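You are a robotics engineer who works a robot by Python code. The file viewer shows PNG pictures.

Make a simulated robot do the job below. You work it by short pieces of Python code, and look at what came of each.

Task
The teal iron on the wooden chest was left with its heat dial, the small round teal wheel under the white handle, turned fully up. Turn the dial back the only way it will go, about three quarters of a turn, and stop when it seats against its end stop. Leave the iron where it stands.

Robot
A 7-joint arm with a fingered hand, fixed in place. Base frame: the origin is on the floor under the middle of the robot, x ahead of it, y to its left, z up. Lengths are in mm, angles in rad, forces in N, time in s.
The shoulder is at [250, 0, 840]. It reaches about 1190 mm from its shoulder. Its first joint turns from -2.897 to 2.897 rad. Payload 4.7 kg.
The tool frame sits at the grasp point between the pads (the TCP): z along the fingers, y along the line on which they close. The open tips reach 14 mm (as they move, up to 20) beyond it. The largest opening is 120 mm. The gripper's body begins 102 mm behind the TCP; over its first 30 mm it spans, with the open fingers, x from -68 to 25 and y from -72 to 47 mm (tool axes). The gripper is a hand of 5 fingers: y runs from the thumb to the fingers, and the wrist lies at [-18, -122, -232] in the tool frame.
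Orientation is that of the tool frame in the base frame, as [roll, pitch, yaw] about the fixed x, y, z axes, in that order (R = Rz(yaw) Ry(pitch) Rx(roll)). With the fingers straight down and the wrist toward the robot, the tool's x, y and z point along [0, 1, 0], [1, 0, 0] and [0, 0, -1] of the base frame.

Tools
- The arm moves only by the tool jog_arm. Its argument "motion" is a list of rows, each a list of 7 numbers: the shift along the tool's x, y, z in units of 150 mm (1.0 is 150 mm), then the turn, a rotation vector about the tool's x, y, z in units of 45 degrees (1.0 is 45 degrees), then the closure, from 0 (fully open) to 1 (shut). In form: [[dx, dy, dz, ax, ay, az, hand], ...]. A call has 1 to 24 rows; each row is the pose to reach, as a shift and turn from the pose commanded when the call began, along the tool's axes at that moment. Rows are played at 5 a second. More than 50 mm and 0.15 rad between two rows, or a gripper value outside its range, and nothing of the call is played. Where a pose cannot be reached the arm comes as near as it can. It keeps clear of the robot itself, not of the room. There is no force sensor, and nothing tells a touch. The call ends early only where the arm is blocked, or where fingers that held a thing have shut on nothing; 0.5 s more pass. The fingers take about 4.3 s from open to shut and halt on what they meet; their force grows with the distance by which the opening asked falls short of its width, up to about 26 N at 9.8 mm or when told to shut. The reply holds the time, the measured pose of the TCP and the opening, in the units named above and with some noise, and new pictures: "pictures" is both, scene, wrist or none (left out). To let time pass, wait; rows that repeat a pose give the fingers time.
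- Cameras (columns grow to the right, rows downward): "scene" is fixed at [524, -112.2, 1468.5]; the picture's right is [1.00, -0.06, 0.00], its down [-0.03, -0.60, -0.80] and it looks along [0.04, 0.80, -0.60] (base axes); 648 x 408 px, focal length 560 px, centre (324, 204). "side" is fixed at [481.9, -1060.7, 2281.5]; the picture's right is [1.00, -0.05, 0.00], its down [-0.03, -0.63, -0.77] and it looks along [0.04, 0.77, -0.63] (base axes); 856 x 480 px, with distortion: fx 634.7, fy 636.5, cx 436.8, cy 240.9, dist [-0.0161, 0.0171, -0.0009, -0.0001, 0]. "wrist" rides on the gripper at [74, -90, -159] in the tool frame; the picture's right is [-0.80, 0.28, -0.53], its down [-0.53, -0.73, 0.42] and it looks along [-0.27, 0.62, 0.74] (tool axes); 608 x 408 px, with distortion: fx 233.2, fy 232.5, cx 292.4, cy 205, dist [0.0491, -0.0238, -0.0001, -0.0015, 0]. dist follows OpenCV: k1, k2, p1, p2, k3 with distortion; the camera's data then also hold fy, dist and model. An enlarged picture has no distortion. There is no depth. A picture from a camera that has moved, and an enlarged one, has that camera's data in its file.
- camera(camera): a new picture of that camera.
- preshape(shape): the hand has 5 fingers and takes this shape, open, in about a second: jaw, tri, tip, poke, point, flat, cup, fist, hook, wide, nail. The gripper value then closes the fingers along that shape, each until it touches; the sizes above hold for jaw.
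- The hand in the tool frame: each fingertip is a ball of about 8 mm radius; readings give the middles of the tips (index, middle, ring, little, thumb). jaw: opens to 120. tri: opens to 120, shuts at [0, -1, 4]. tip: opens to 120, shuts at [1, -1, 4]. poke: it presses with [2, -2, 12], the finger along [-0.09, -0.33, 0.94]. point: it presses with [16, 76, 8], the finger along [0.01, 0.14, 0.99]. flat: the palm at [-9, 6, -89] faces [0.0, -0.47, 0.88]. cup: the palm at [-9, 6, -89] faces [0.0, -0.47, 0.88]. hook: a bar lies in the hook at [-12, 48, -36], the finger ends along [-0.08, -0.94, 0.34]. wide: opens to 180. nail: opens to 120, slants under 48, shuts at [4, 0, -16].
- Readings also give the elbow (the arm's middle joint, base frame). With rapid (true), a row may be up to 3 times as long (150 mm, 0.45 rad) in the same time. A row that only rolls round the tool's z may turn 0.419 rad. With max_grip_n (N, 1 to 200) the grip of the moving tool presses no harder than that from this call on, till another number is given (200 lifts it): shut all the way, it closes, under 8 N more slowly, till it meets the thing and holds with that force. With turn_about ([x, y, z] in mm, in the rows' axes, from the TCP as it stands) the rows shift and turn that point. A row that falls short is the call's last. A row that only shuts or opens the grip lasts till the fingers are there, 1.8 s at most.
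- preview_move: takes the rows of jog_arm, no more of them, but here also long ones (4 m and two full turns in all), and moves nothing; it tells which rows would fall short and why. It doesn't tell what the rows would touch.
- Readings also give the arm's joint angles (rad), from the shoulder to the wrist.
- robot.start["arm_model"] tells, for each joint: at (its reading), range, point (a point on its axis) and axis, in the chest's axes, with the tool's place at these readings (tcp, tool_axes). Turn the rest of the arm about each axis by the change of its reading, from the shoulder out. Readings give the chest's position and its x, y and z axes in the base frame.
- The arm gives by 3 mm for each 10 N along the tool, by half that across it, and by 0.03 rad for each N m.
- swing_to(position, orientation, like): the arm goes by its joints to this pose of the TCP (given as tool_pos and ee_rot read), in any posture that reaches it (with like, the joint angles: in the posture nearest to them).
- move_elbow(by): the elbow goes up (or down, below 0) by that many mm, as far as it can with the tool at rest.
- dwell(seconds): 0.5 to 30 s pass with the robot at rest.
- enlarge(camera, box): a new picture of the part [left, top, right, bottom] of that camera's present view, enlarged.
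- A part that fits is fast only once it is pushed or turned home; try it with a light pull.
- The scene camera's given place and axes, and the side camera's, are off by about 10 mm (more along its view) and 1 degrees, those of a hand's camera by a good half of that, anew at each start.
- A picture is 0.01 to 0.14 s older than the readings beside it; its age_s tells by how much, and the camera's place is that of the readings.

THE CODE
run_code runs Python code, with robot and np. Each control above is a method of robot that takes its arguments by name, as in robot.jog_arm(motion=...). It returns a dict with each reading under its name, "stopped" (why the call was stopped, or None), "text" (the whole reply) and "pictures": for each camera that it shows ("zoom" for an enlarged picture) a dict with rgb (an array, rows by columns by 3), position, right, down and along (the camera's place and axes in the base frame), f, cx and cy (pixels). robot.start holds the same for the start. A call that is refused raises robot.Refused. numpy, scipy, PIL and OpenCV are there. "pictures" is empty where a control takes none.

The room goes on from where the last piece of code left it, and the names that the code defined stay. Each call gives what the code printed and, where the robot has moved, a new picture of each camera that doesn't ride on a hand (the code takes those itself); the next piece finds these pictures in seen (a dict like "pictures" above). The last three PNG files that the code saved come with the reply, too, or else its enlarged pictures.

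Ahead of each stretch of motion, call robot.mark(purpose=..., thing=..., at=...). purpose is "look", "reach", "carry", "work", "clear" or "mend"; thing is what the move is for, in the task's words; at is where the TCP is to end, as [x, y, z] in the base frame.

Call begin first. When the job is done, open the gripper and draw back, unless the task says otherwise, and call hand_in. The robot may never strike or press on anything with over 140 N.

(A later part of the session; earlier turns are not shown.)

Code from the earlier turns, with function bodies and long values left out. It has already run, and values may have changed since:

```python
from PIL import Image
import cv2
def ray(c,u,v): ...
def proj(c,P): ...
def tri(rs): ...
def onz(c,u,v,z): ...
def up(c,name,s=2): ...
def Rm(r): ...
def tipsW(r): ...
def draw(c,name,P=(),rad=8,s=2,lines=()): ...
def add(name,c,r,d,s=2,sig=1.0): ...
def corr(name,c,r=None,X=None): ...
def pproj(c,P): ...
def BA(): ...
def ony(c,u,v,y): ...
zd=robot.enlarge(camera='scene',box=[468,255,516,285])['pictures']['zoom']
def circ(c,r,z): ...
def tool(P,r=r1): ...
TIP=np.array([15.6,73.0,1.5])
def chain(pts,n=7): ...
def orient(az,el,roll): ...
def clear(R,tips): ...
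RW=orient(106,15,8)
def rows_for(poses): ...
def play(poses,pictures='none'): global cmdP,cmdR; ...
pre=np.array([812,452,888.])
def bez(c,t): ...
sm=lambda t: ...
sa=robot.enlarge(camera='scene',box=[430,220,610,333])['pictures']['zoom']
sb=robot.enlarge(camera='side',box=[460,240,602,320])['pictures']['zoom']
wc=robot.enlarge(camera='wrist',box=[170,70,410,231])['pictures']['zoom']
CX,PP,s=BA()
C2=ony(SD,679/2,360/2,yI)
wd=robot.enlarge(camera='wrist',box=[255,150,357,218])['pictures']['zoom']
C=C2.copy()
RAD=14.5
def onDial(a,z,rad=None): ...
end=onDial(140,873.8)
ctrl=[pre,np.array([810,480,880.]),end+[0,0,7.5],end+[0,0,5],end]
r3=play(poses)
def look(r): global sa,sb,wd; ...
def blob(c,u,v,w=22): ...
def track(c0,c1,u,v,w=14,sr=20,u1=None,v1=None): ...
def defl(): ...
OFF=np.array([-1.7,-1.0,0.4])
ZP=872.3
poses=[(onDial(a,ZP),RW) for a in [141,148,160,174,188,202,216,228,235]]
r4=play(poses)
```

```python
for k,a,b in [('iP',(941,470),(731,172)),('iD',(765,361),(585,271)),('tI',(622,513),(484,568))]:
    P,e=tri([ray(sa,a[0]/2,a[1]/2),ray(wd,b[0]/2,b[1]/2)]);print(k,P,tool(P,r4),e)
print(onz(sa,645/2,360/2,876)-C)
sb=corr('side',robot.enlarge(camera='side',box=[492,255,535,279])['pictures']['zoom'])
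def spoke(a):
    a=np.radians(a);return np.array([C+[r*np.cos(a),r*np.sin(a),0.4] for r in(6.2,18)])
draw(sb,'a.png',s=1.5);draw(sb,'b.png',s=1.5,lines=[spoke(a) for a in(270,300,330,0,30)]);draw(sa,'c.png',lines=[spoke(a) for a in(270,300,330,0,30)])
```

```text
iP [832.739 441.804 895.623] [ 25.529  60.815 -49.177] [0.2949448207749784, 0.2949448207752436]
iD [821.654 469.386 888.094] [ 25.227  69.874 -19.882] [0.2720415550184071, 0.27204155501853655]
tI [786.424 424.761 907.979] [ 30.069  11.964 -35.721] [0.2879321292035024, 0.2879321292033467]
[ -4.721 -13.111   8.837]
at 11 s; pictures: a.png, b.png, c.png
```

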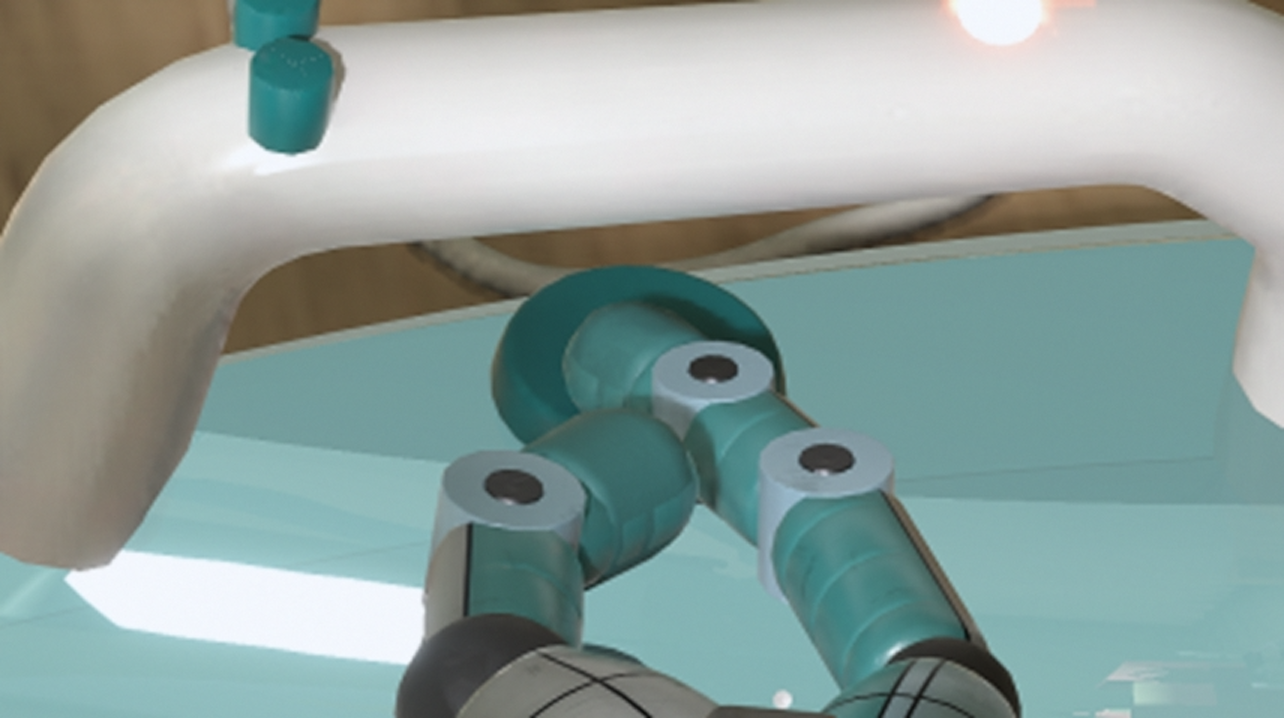

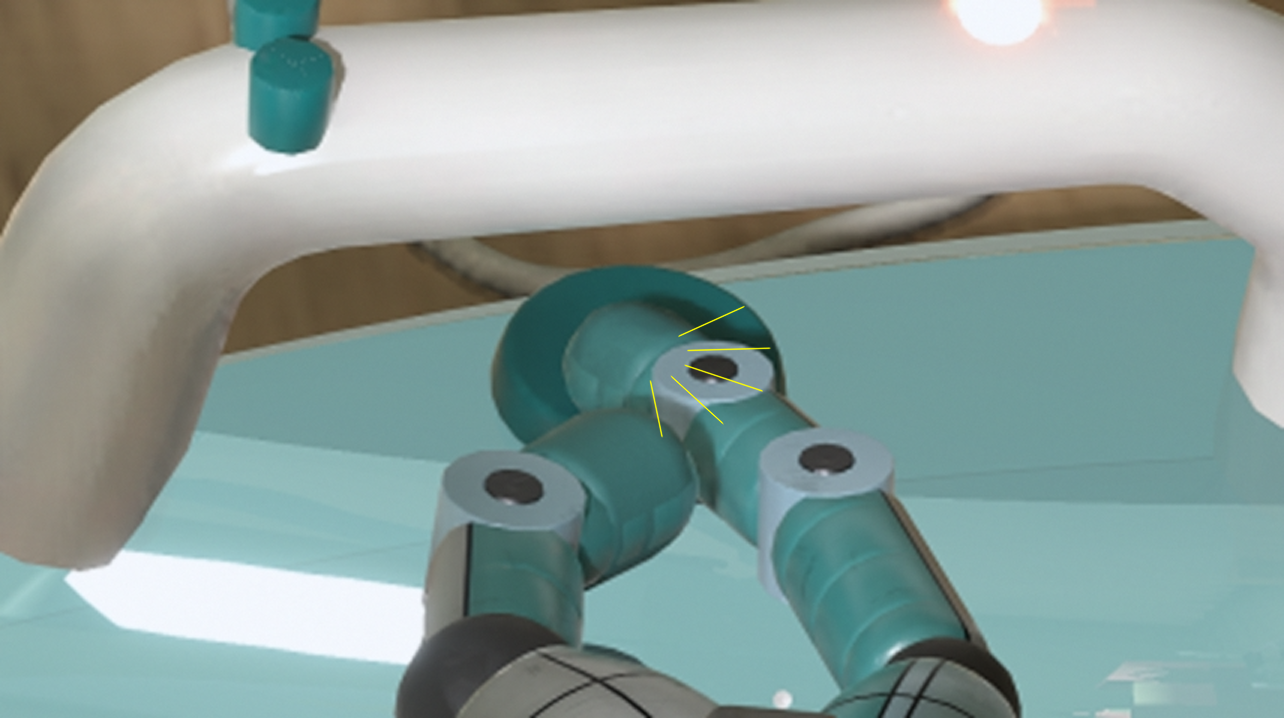

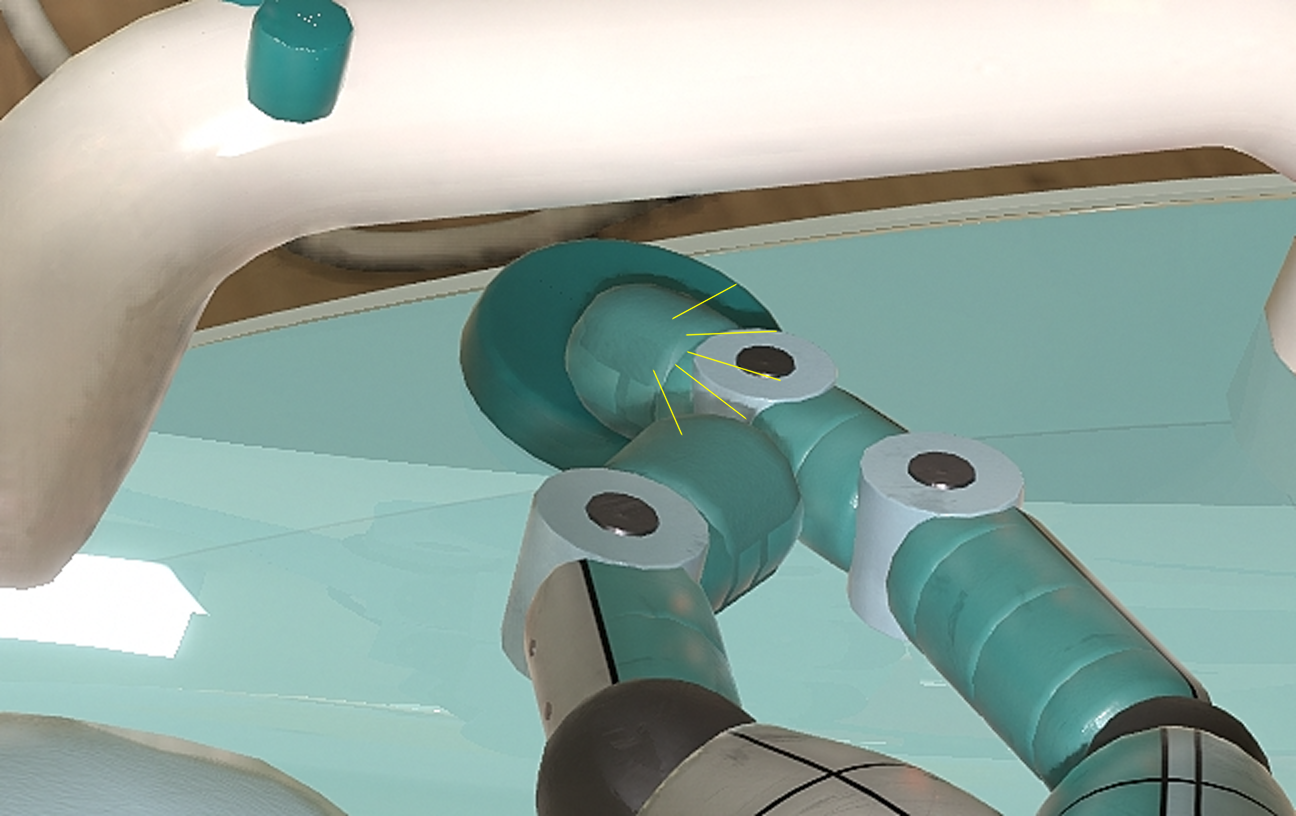

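```python
def avg(cam,box,n=4):
    ps=[robot.enlarge(camera=cam,box=box)['pictures']['zoom'] for _ in range(n)]
    o=dict(ps[0]);o['rgb']=np.mean([p['rgb'] for p in ps],0).astype(np.uint8);return o
zd4=avg('scene',[468,255,516,285],2)
from scipy.ndimage import map_coordinates,gaussian_filter1d
def outline(z,angs):
    c=corr('scene',z);g=z['rgb'][...,0].astype(float);out=[]
    rs=np.arange(17,29,0.02)
    for a in np.radians(angs):
        P=C+np.stack([rs*np.cos(a),rs*np.sin(a),-1+0*rs],1);uv=proj(c,P)
        v=gaussian_filter1d(map_coordinates(g,[uv[:,1],uv[:,0]],order=1),8)
        out.append(rs[np.argmax(np.gradient(v))])
    return np.array(out)
an=np.arange(30,240,1.0)
o0=outline(zd,an);o4=outline(zd4,an)
print(np.round(o4-o0,2))
up(zd,'a.png');up(zd4,'b.png')
d=np.clip(128+3*(zd4['rgb'].astype(int)-zd['rgb']),0,255).astype(np.uint8);up({'rgb':d},'c.png')
```

```text
[-0.02 -0.04 -0.04 -0.04 -0.06 -0.06 -0.04 -0.06 -0.08 -0.06 -0.1  -0.08 -0.04 -0.02 -0.06 -0.08 -0.06 -0.08 -0.06 -0.08 -0.06 -0.1  -0.14 -0.06 -0.02 -0.02
 -0.04 -0.12 -0.04 -0.14 -0.06 -0.08 -0.1  -0.06 -0.1  -0.04 -0.14 -0.08 -0.06 -0.04 -0.06 -0.02 -0.1  -0.2  -0.08 -0.06 -0.04 -0.1  -0.18 -0.2  -0.12 -0.04
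 -0.06 -0.06 -7.46 -7.38 -0.12 -0.02 -7.1  -7.08 -7.04 -6.96 -6.84 -6.82 -0.02 -0.08 -0.16 -7.12 -0.26 -0.08 -0.04 -0.04 -0.16 -0.18 -0.14 -0.08 -0.04 -0.08
 -0.08 -0.18 -0.16 -0.04 -0.04 -0.04 -0.18 -0.22 -0.1  -0.02 -0.08 -0.1  -0.08 -0.08 -0.1  -0.08 -0.1  -0.08 -0.08 -0.1  -0.1  -0.08 -0.08 -0.08 -0.06 -0.04
 -0.06 -0.08 -0.06 -0.08 -0.1  -0.08 -0.08 -0.08 -0.06 -0.06 -0.04 -0.02 -0.04 -0.08 -0.02 -0.04 -0.04 -0.06 -0.04 -0.1  -0.08 -0.08 -0.08 -0.16 -0.08 -0.12
 -0.08 -0.08 -0.04 -0.06 -0.04 -0.08  0.   -0.06 -0.04 -0.14  0.   -0.02  0.   -0.02 -0.04 -0.02 -0.04 -0.02 -0.02 -0.04 -0.04 -0.04 -0.04 -0.08 -0.02 -0.02
  0.    0.    0.   -0.02 -0.08 -0.02 -0.02 -0.08 -0.02  0.04  0.02  0.02 -0.02  0.    0.   -0.02  0.   -0.02 -0.02  0.02  0.06  0.06  0.04  0.    0.02  0.02
  0.    0.04  0.    0.04  0.1   0.06  0.06  0.04  0.02  0.04  0.02  0.02  0.02  0.06  0.06  0.04  0.04  0.06  0.08  0.04  0.02  0.04 -0.08 -0.76 -1.18 -1.46
  7.12  6.94]
at 11 s; pictures: a.png, b.png, c.png
```

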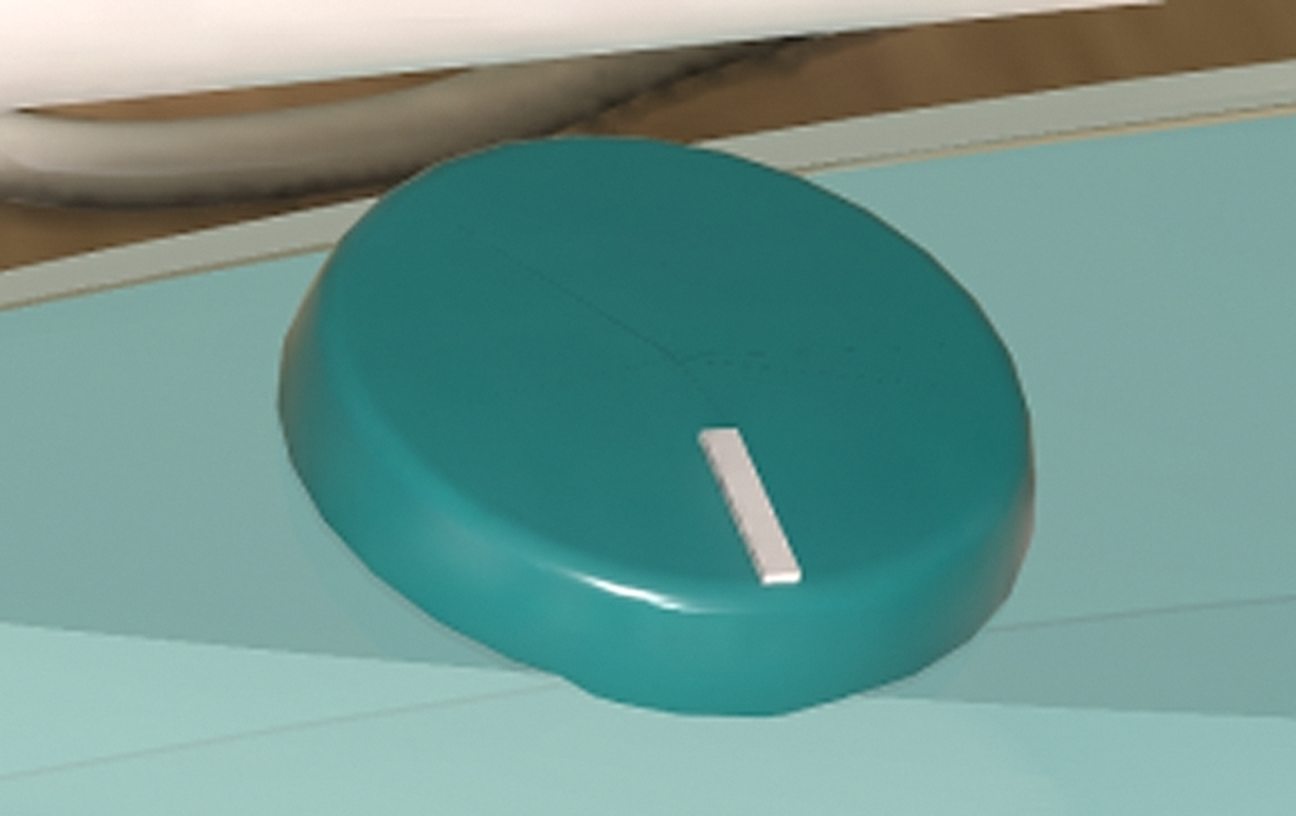

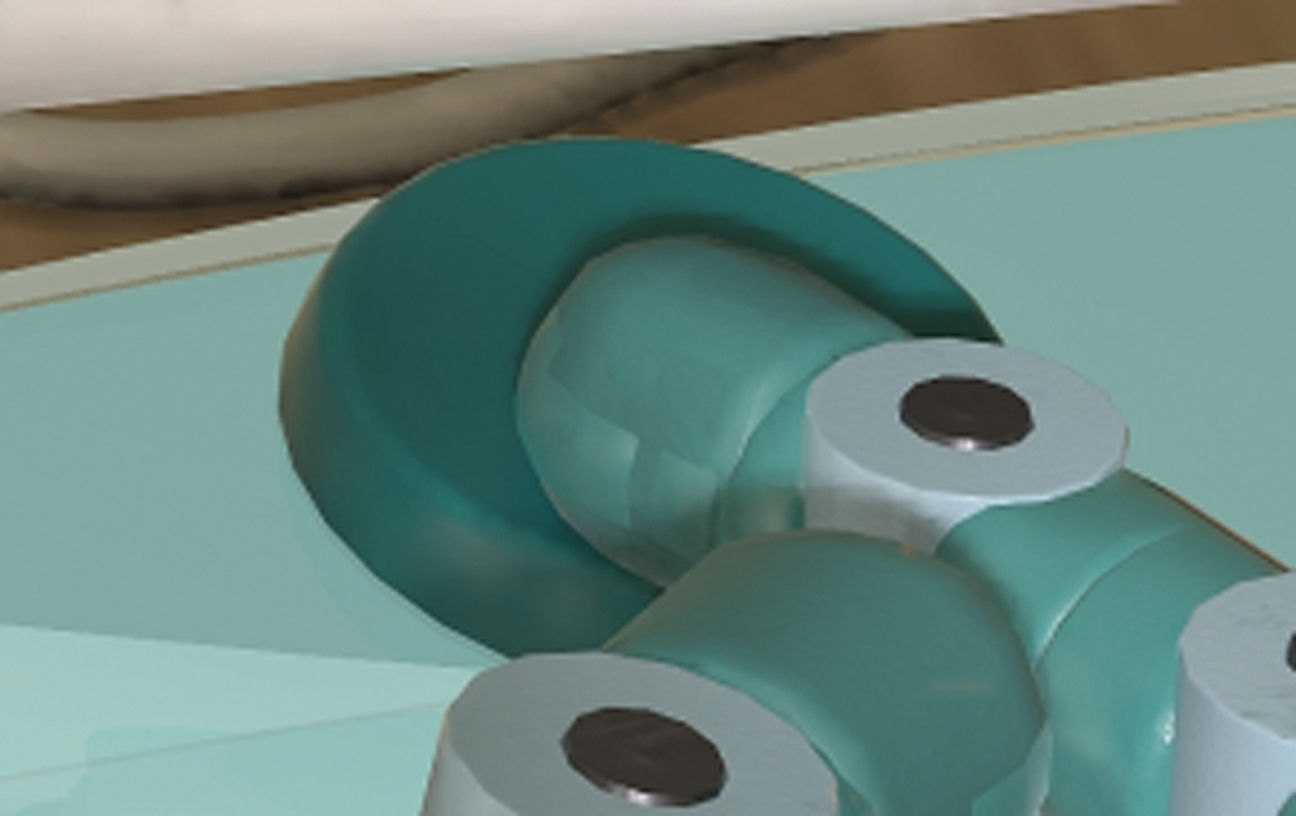

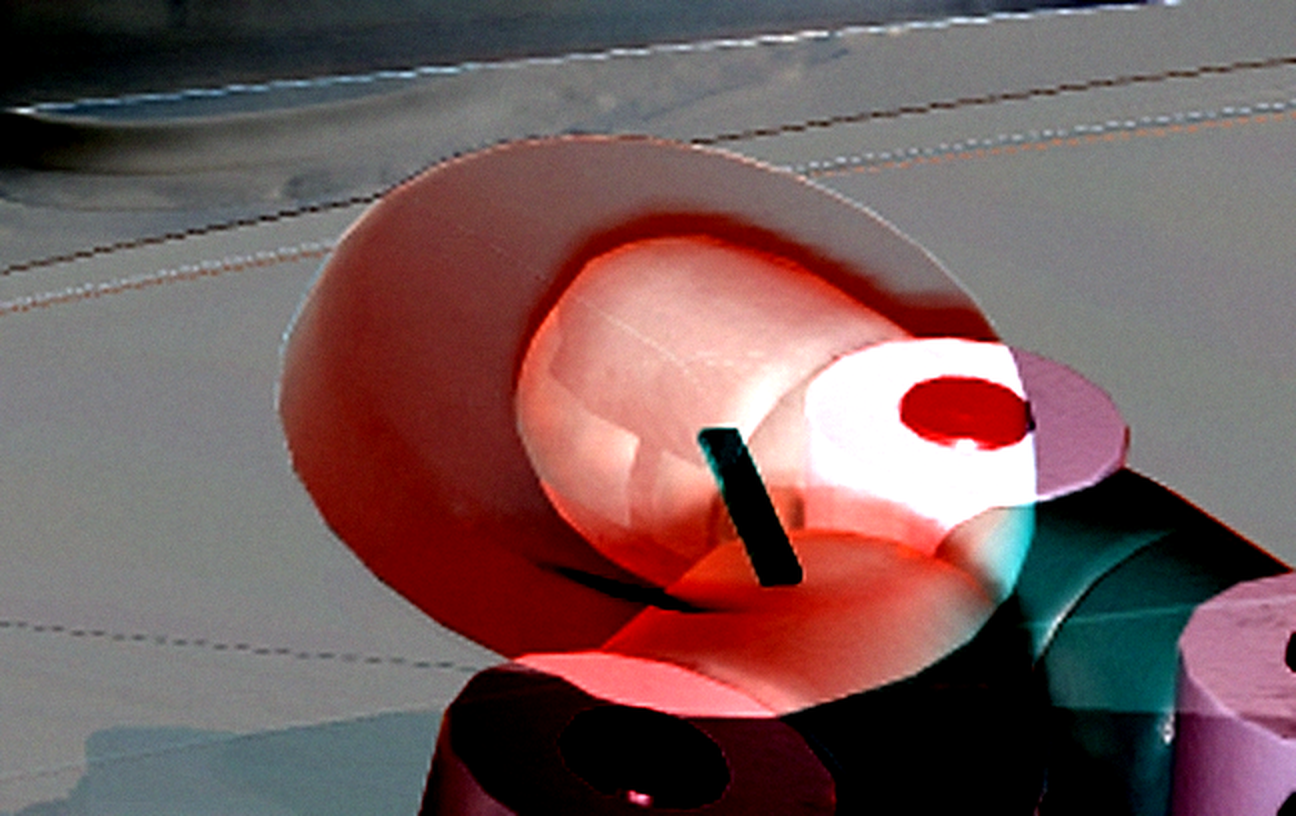

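```python
OFF=np.array([2.3,-0.8,0.4])
poses=[(onDial(a,ZP,rr),RW) for a,rr in [(243,13),(231,13.8),(218,14.3),(206,14.5),(198,14.5)]]
robot.mark(purpose='work',thing='heat dial of the teal iron',at=[float(x) for x in poses[-1][0]-RW@TIP])
r5=play(poses);look(r5)
zd5=avg('scene',[468,255,516,285],2);up(zd5,'b.png')
print(np.round(outline(zd5,an)-o4,2))
```

```text
time_s: 13.0
tool_pos: [744.6, 443.5, 875.7]
ee_rot: [-2.286, -1.287, 1.366]
gripper_width: 0.0
shape: point
fingertips: [[17.5, 75.4, -0.2], [-11.4, -8.0, -68.6], [-30.6, -10.8, -74.7], [-44.4, -12.3, -78.6], [21.8, 37.6, -32.2]]
joint angles: [-0.337, 0.131, 0.717, 1.532, 1.606, 1.15, -0.71]
elbow: [479.7, 80.7, 1210.3]
joints allow a turn about the tool's z of: [2.443, -1.571]
chest position: [250.3, -0.3, 839.7]
chest axes: [[1.0, -0.0001, 0.0], [0.0001, 1.0, 0.0], [0.0, 0.0, 1.0]]
stopped None tip cmd [801.345 492.135 871.9  ] tip meas [805.244 491.593 876.598] tcp err [ 0.369 -0.578  2.034] rot err [ 0.01  -0.009 -0.01 ]
[-0.02 -0.04 -0.02  0.   -0.02  0.    0.    0.    0.02  0.    0.02  0.   -0.02 -0.02  0.    0.02  0.    0.02  0.02  0.    0.02  0.06  0.06  0.04 -0.02 -0.04
  0.    0.06  0.    0.04  0.02  0.02  0.06  0.02  0.06  0.02  0.    0.02  0.02  0.02  0.02 -0.02  0.1   0.1   0.04  0.04  0.02  0.08  0.12  0.12  0.04  0.02
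  0.04  0.02  7.4   7.28  0.02  0.02  7.08  7.06  7.    0.02  0.    0.02  0.    0.06  0.14  0.06 -6.88  0.04  0.02  0.04  0.12  0.14  0.1   0.04  0.02  0.04
  0.06  0.18  0.08  0.02  0.02  0.04  0.18 -8.44 -8.7  -8.94  0.04  0.06  0.04  0.06  0.06  0.06  0.06  0.06  0.08  0.06  0.1   0.06  0.06  0.06  0.06  0.02
  0.06  0.08  0.06  0.08  0.08  0.08  0.08  0.06  0.06  0.06  0.04  0.02  0.04  0.06  0.02  0.06  0.04  0.04  0.06  0.08  0.1   0.08  0.08  0.12  0.06  0.12
  0.06  0.08  0.04  0.06  0.02  0.08  0.02  0.08  0.04  0.14  0.    0.    0.    0.04  0.06  0.04  0.06  0.    0.02  0.02  0.04  0.02  0.04  0.12  0.04  0.02
  0.    0.04  0.    0.02  0.1   0.02  0.02  0.1   0.06  0.02  0.    0.    0.04  0.    0.04  0.04  0.02  0.02  0.06  0.   -0.04 -0.02  0.    0.02  0.    0.02
  0.04  0.    0.02 -0.04 -0.6  -1.2  -1.6  -1.9  -2.2  -2.56 -2.84 -3.18 -3.54 -3.74 -3.88 -3.9  -4.   -4.04 -4.08 -4.18 -4.18 -4.24 -4.26 -3.5  -3.02 -2.54
 -2.1  -1.68]
at 13 s; pictures: scene, side, a.png, c.png, b.png
```

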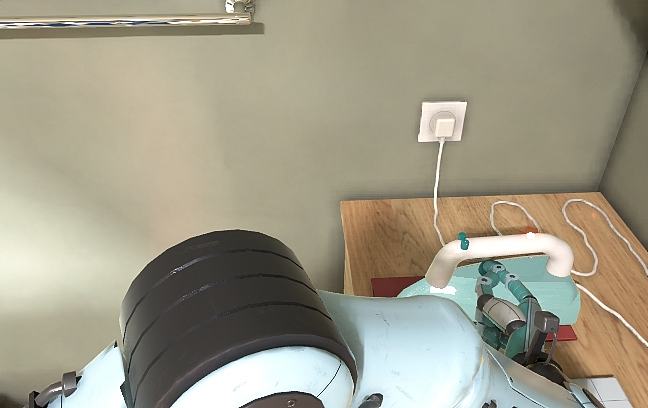

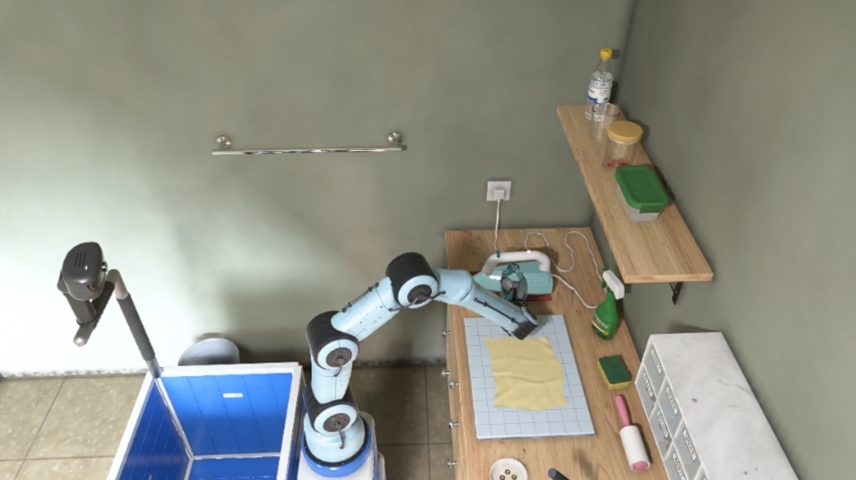

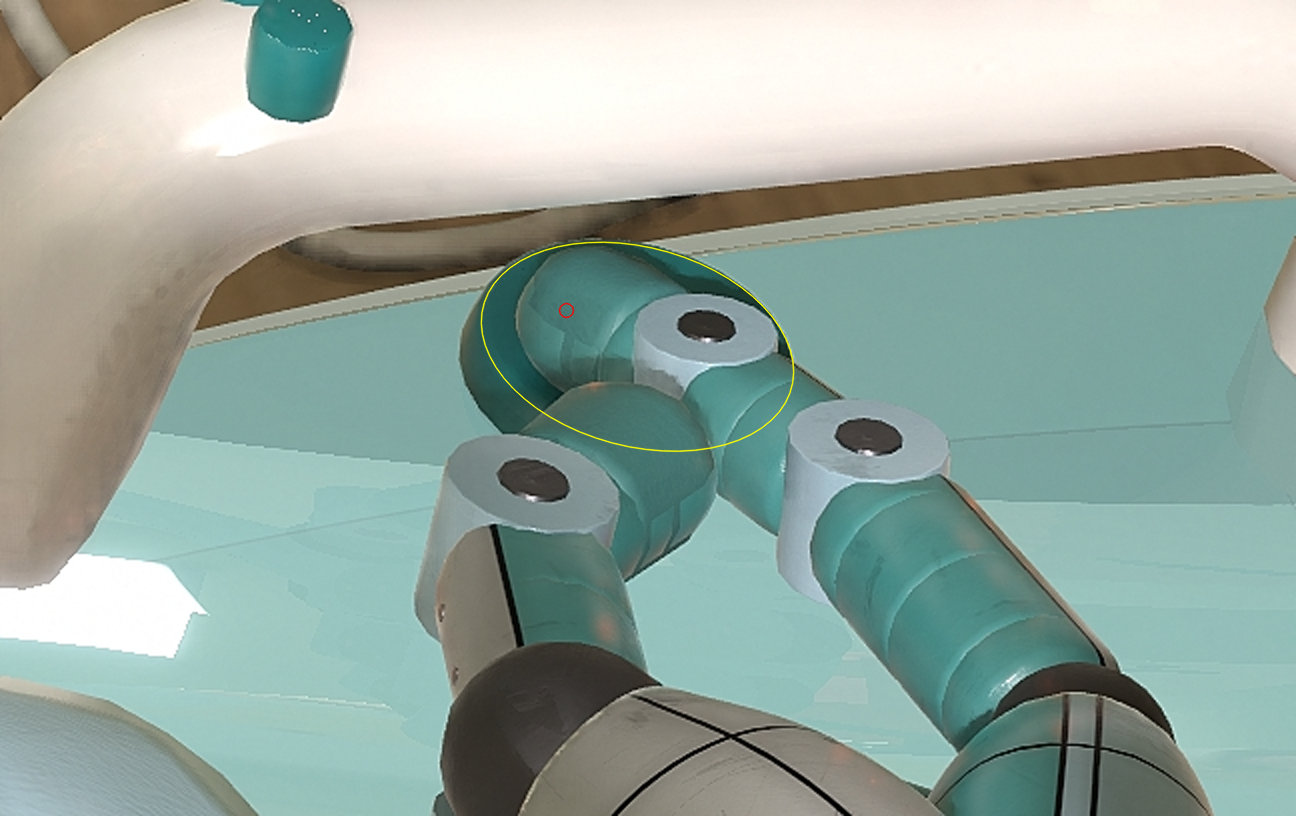

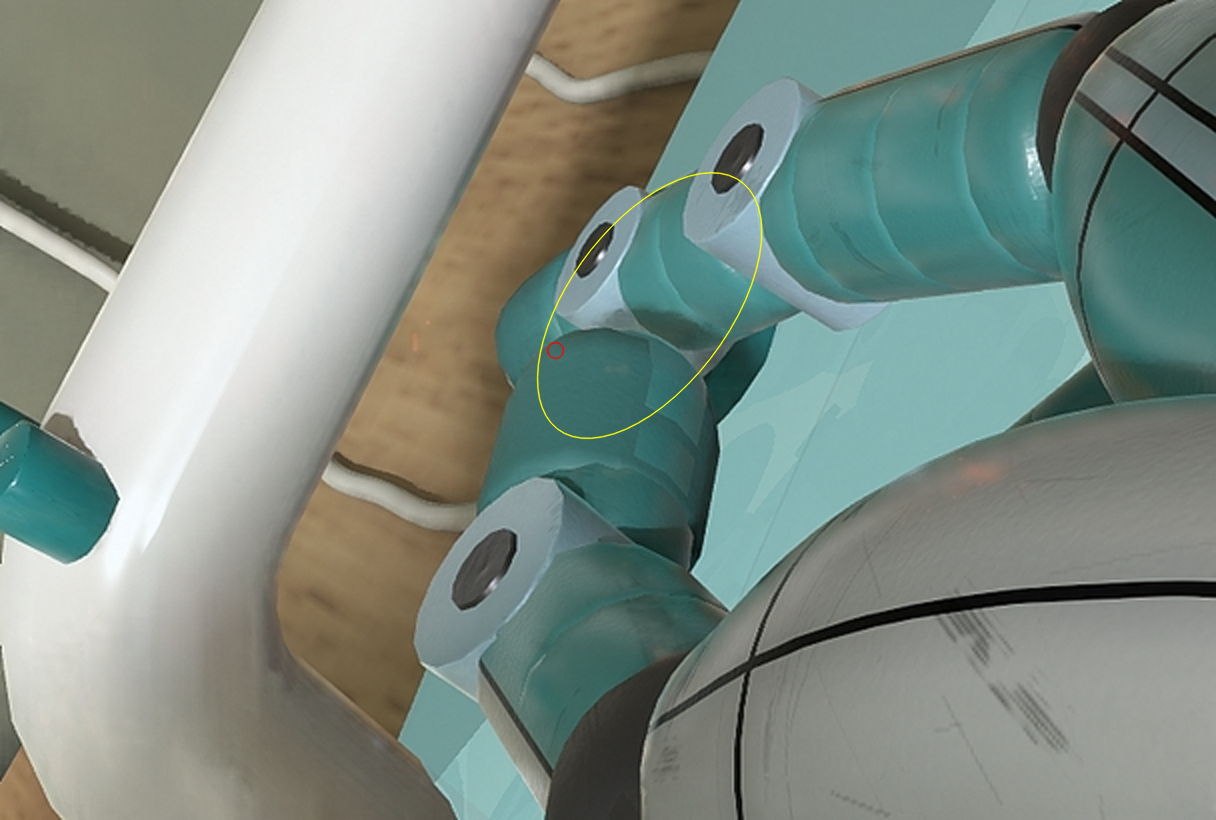

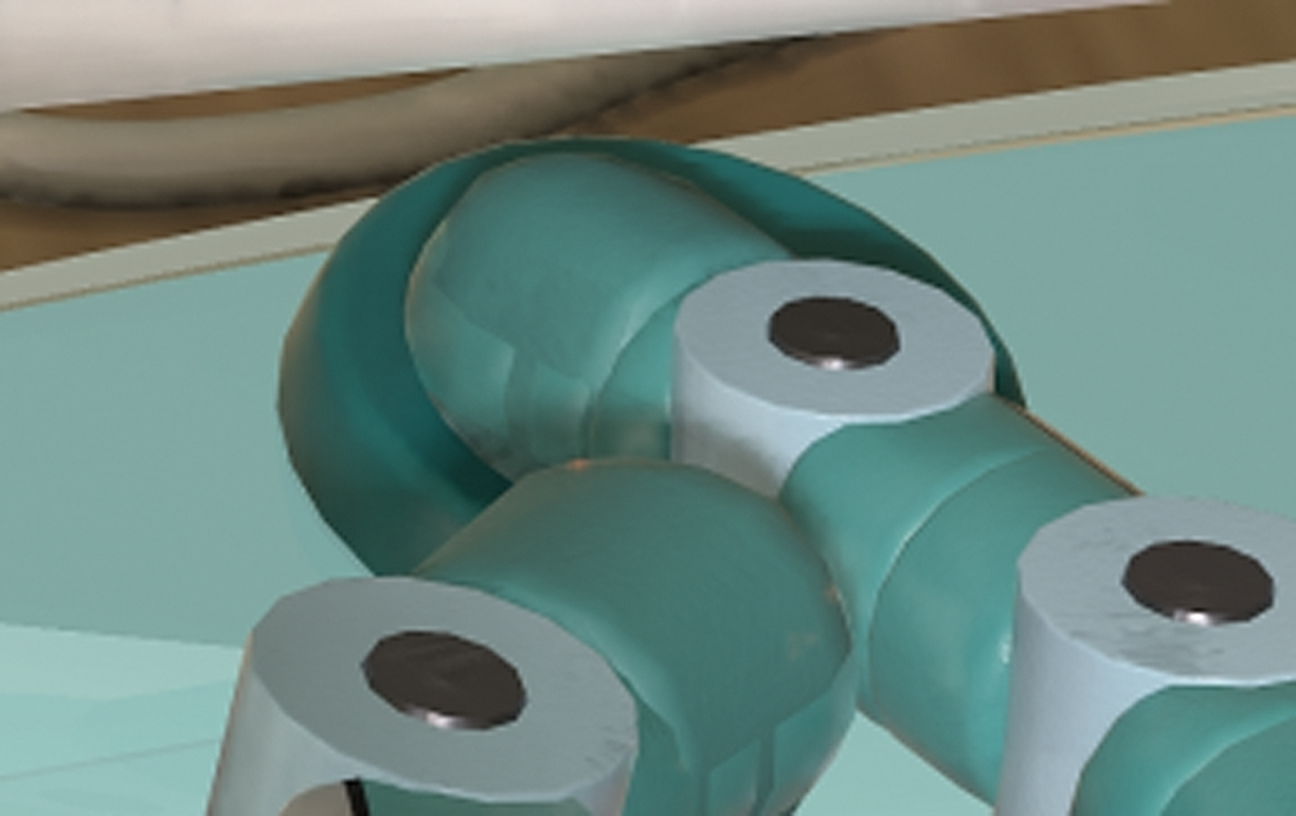

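```python
def outline2(z,angs,dz=-1):
    c=corr('scene',z);g=z['rgb'][...,0].astype(float);out=[]
    rs=np.arange(17,29,0.02)
    base=np.interp(angs,an,gaussian_filter1d(np.array([np.median(np.minimum(o0,o4)[max(0,i-3):i+4]) for i in range(len(an))]),2))
    for a,b in zip(np.radians(angs),base):
        rs=np.arange(b-1,b+1,0.02)
        P=C+np.stack([rs*np.cos(a),rs*np.sin(a),dz+0*rs],1);uv=proj(c,P)
        v=gaussian_filter1d(map_coordinates(g,[uv[:,1],uv[:,0]],order=1),5)
        gr=np.clip(np.gradient(v),0,None)**2
        out.append((gr*rs).sum()/gr.sum())
    return np.array(out)
a2=np.arange(32,215,0.5)
img=np.full((700,1300,3),255,np.uint8)
for i,(z,col) in enumerate([(zd,(255,0,0)),(zd4,(0,150,0)),(zd5,(0,0,255))]):
    o=outline2(z,a2);h=gaussian_filter1d(o,2)-gaussian_filter1d(o,10)
    cv2.polylines(img,[np.stack([(a2-30)*7,150+200*i-h*700],1).astype(np.int32)],False,col,1,cv2.LINE_AA)
    for n in (20,24,28,32,36):
        f=(h*np.exp(-1j*n*np.radians(a2)))[15:-15].mean();print(i,n,round(abs(f),4),round(np.degrees(np.angle(f))/n,2))
for a in range(30,220,10):cv2.line(img,((a-30)*7,0),((a-30)*7,700),(200,200,200));cv2.putText(img,str(a),((a-30)*7,20),0,.5,(0,0,0))
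Image.fromarray(img).save('p.png')
```

```text
0 20 0.2386 -6.41
0 24 0.1154 6.97
0 28 0.0974 3.11
0 32 0.0564 -5.38
0 36 0.092 -4.43
1 20 0.2398 -6.4
1 24 0.1175 6.78
1 28 0.0992 3.12
1 32 0.0645 -5.35
1 36 0.0991 -4.55
code22:11: RuntimeWarning: invalid value encountered in scalar divide
  out.append((gr*rs).sum()/gr.sum())
code22:17: RuntimeWarning: invalid value encountered in cast
  cv2.polylines(img,[np.stack([(a2-30)*7,150+200*i-h*700],1).astype(np.int32)],False,col,1,cv2.LINE_AA)
2 20 nan nan
2 24 nan nan
2 28 nan nan
2 32 nan nan
2 36 nan nan
at 13 s; pictures: p.png
```

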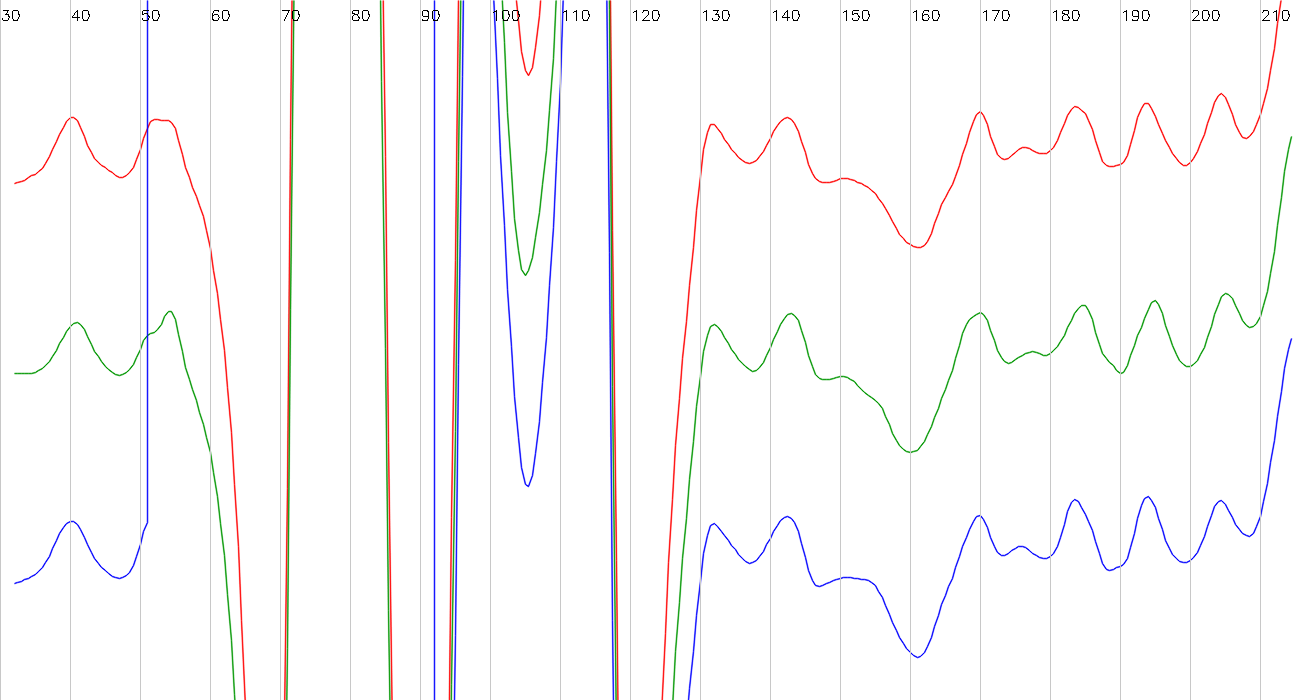

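```python
print(onz(sa,596/2,319/2,876)-C)
OFF=np.array([3.2,-1.3,0.4]);ZP=871.3;RAD=16
poses=[(onDial(a,ZP),RW) for a in [203,213,226,240,254,268,282,296,310,322,330]]
robot.mark(purpose='work',thing='heat dial of the teal iron',at=[float(x) for x in poses[-1][0]-RW@TIP])
r6=play(poses);look(r6)
zd6=avg('scene',[468,255,516,285],2);up(zd6,'b.png')
```

```text
[-8.651 -5.332  8.837]
time_s: 15.8
tool_pos: [769.9, 441.8, 874.7]
ee_rot: [-2.298, -1.293, 1.391]
gripper_width: 113.9
shape: point
fingertips: [[15.4, 74.1, -0.6], [-11.4, -8.0, -68.6], [-30.6, -10.8, -74.7], [-44.4, -12.3, -78.6], [21.8, 37.6, -32.2]]
joint angles: [-0.318, 0.19, 0.695, 1.47, 1.576, 1.175, -0.686]
elbow: [496.9, 83.3, 1199.9]
joints allow a turn about the tool's z of: [2.269, -1.571]
chest position: [250.1, -0.3, 839.8]
chest axes: [[1.0, 0.0001, 0.0001], [-0.0001, 1.0, 0.0001], [-0.0001, -0.0001, 1.0]]
stopped None tip cmd [828.091 489.116 870.9  ] tip meas [829.014 489.063 874.438] tcp err [-1.077  0.742  2.034] rot err [ 0.016 -0.014  0.003]
at 16 s; pictures: scene, side, a.png, c.png, b.png
```

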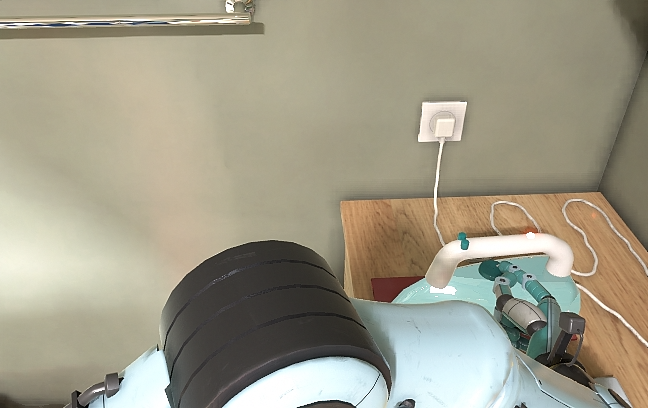

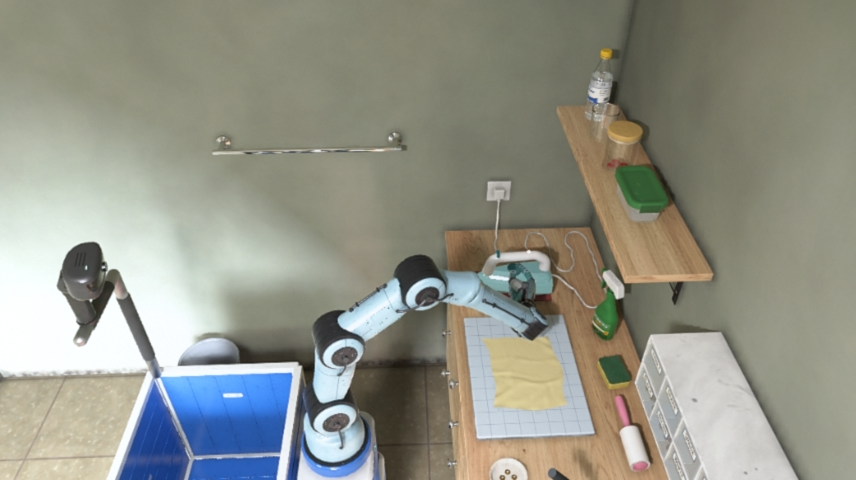

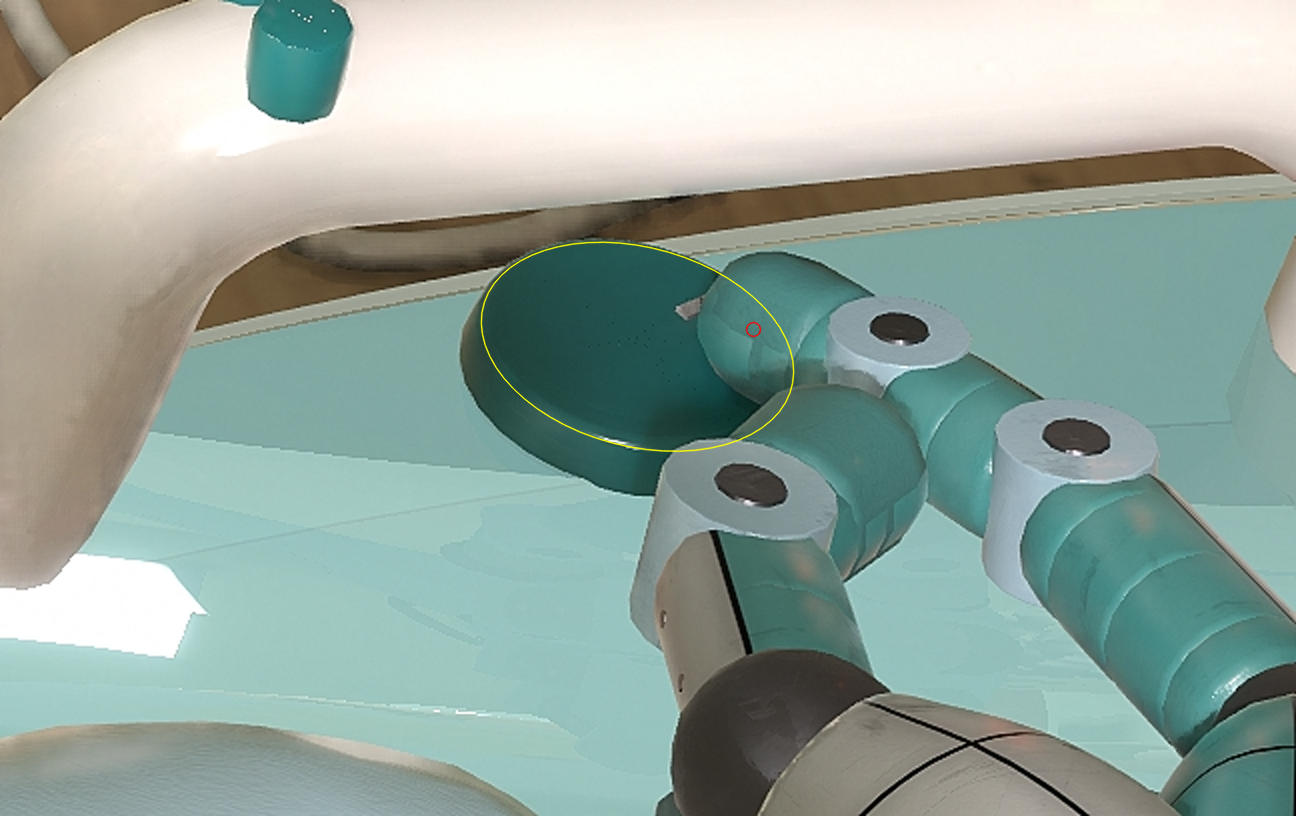

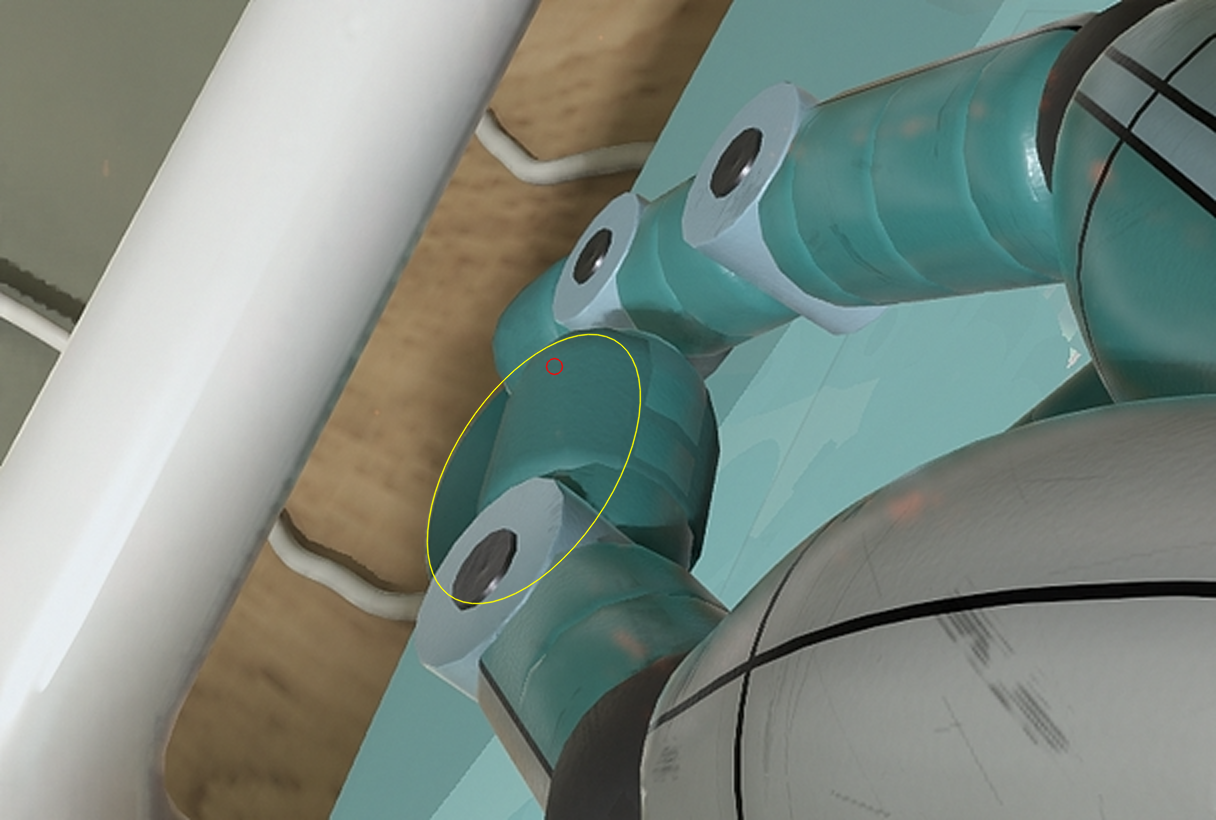

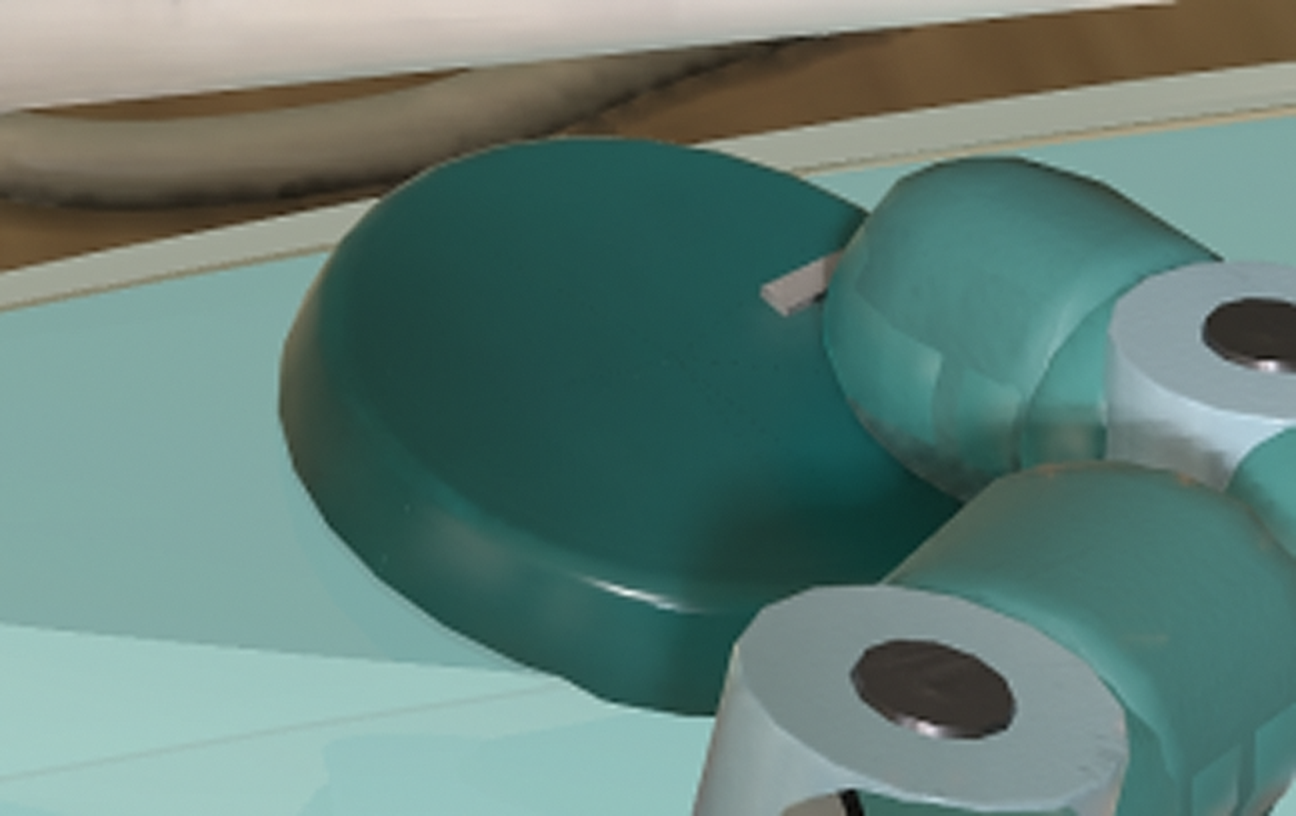

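```python
Z=corr('scene',zd6)
p=onz(Z,825/2,272/2,C[2]+.4)-C;print('mark',np.degrees(np.arctan2(p[1],p[0])),'pad',onz(sa,778/2,328/2,876)-C)
ang=[338,351,365,379,393,407,421,435,449,462,474,484,492,499,505,510]
poses=[(onDial(a,np.interp(a,[470,500],[871.3,872.2])),RW) for a in ang]
robot.mark(purpose='work',thing='heat dial of the teal iron',at=[float(x) for x in poses[-1][0]-RW@TIP])
r7=play(poses);look(r7)
zd7=avg('scene',[468,255,516,285],2);up(zd7,'b.png')
sb=corr('side',robot.enlarge(camera='side',box=[492,255,535,279])['pictures']['zoom']);draw(sb,'c.png',s=1.5,lines=[spoke(180)])
```

```text
mark 31.358564877497738 pad [13.891 -8.303  8.837]
time_s: 19.6
tool_pos: [744.1, 457.2, 876.1]
ee_rot: [-2.281, -1.287, 1.372]
gripper_width: 113.9
shape: point
fingertips: [[15.4, 74.1, -0.6], [-11.4, -8.0, -68.6], [-30.6, -10.8, -74.7], [-44.4, -12.3, -78.6], [21.8, 37.6, -32.2]]
joint angles: [-0.361, 0.141, 0.716, 1.517, 1.613, 1.14, -0.703]
elbow: [479.5, 85.6, 1207.3]
joints allow a turn about the tool's z of: [2.443, -1.571]
chest position: [250.2, -0.3, 839.7]
chest axes: [[1.0, 0.0, 0.0], [0.0, 1.0, 0.0], [0.0, 0.0, 1.0]]
stopped None tip cmd [800.378 505.116 871.8  ] tip meas [803.336 504.303 875.262] tcp err [0.835 0.142 2.534] rot err [ 0.011 -0.008  0.001]
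at 20 s; pictures: scene, side, a.png, b.png, c.png
```

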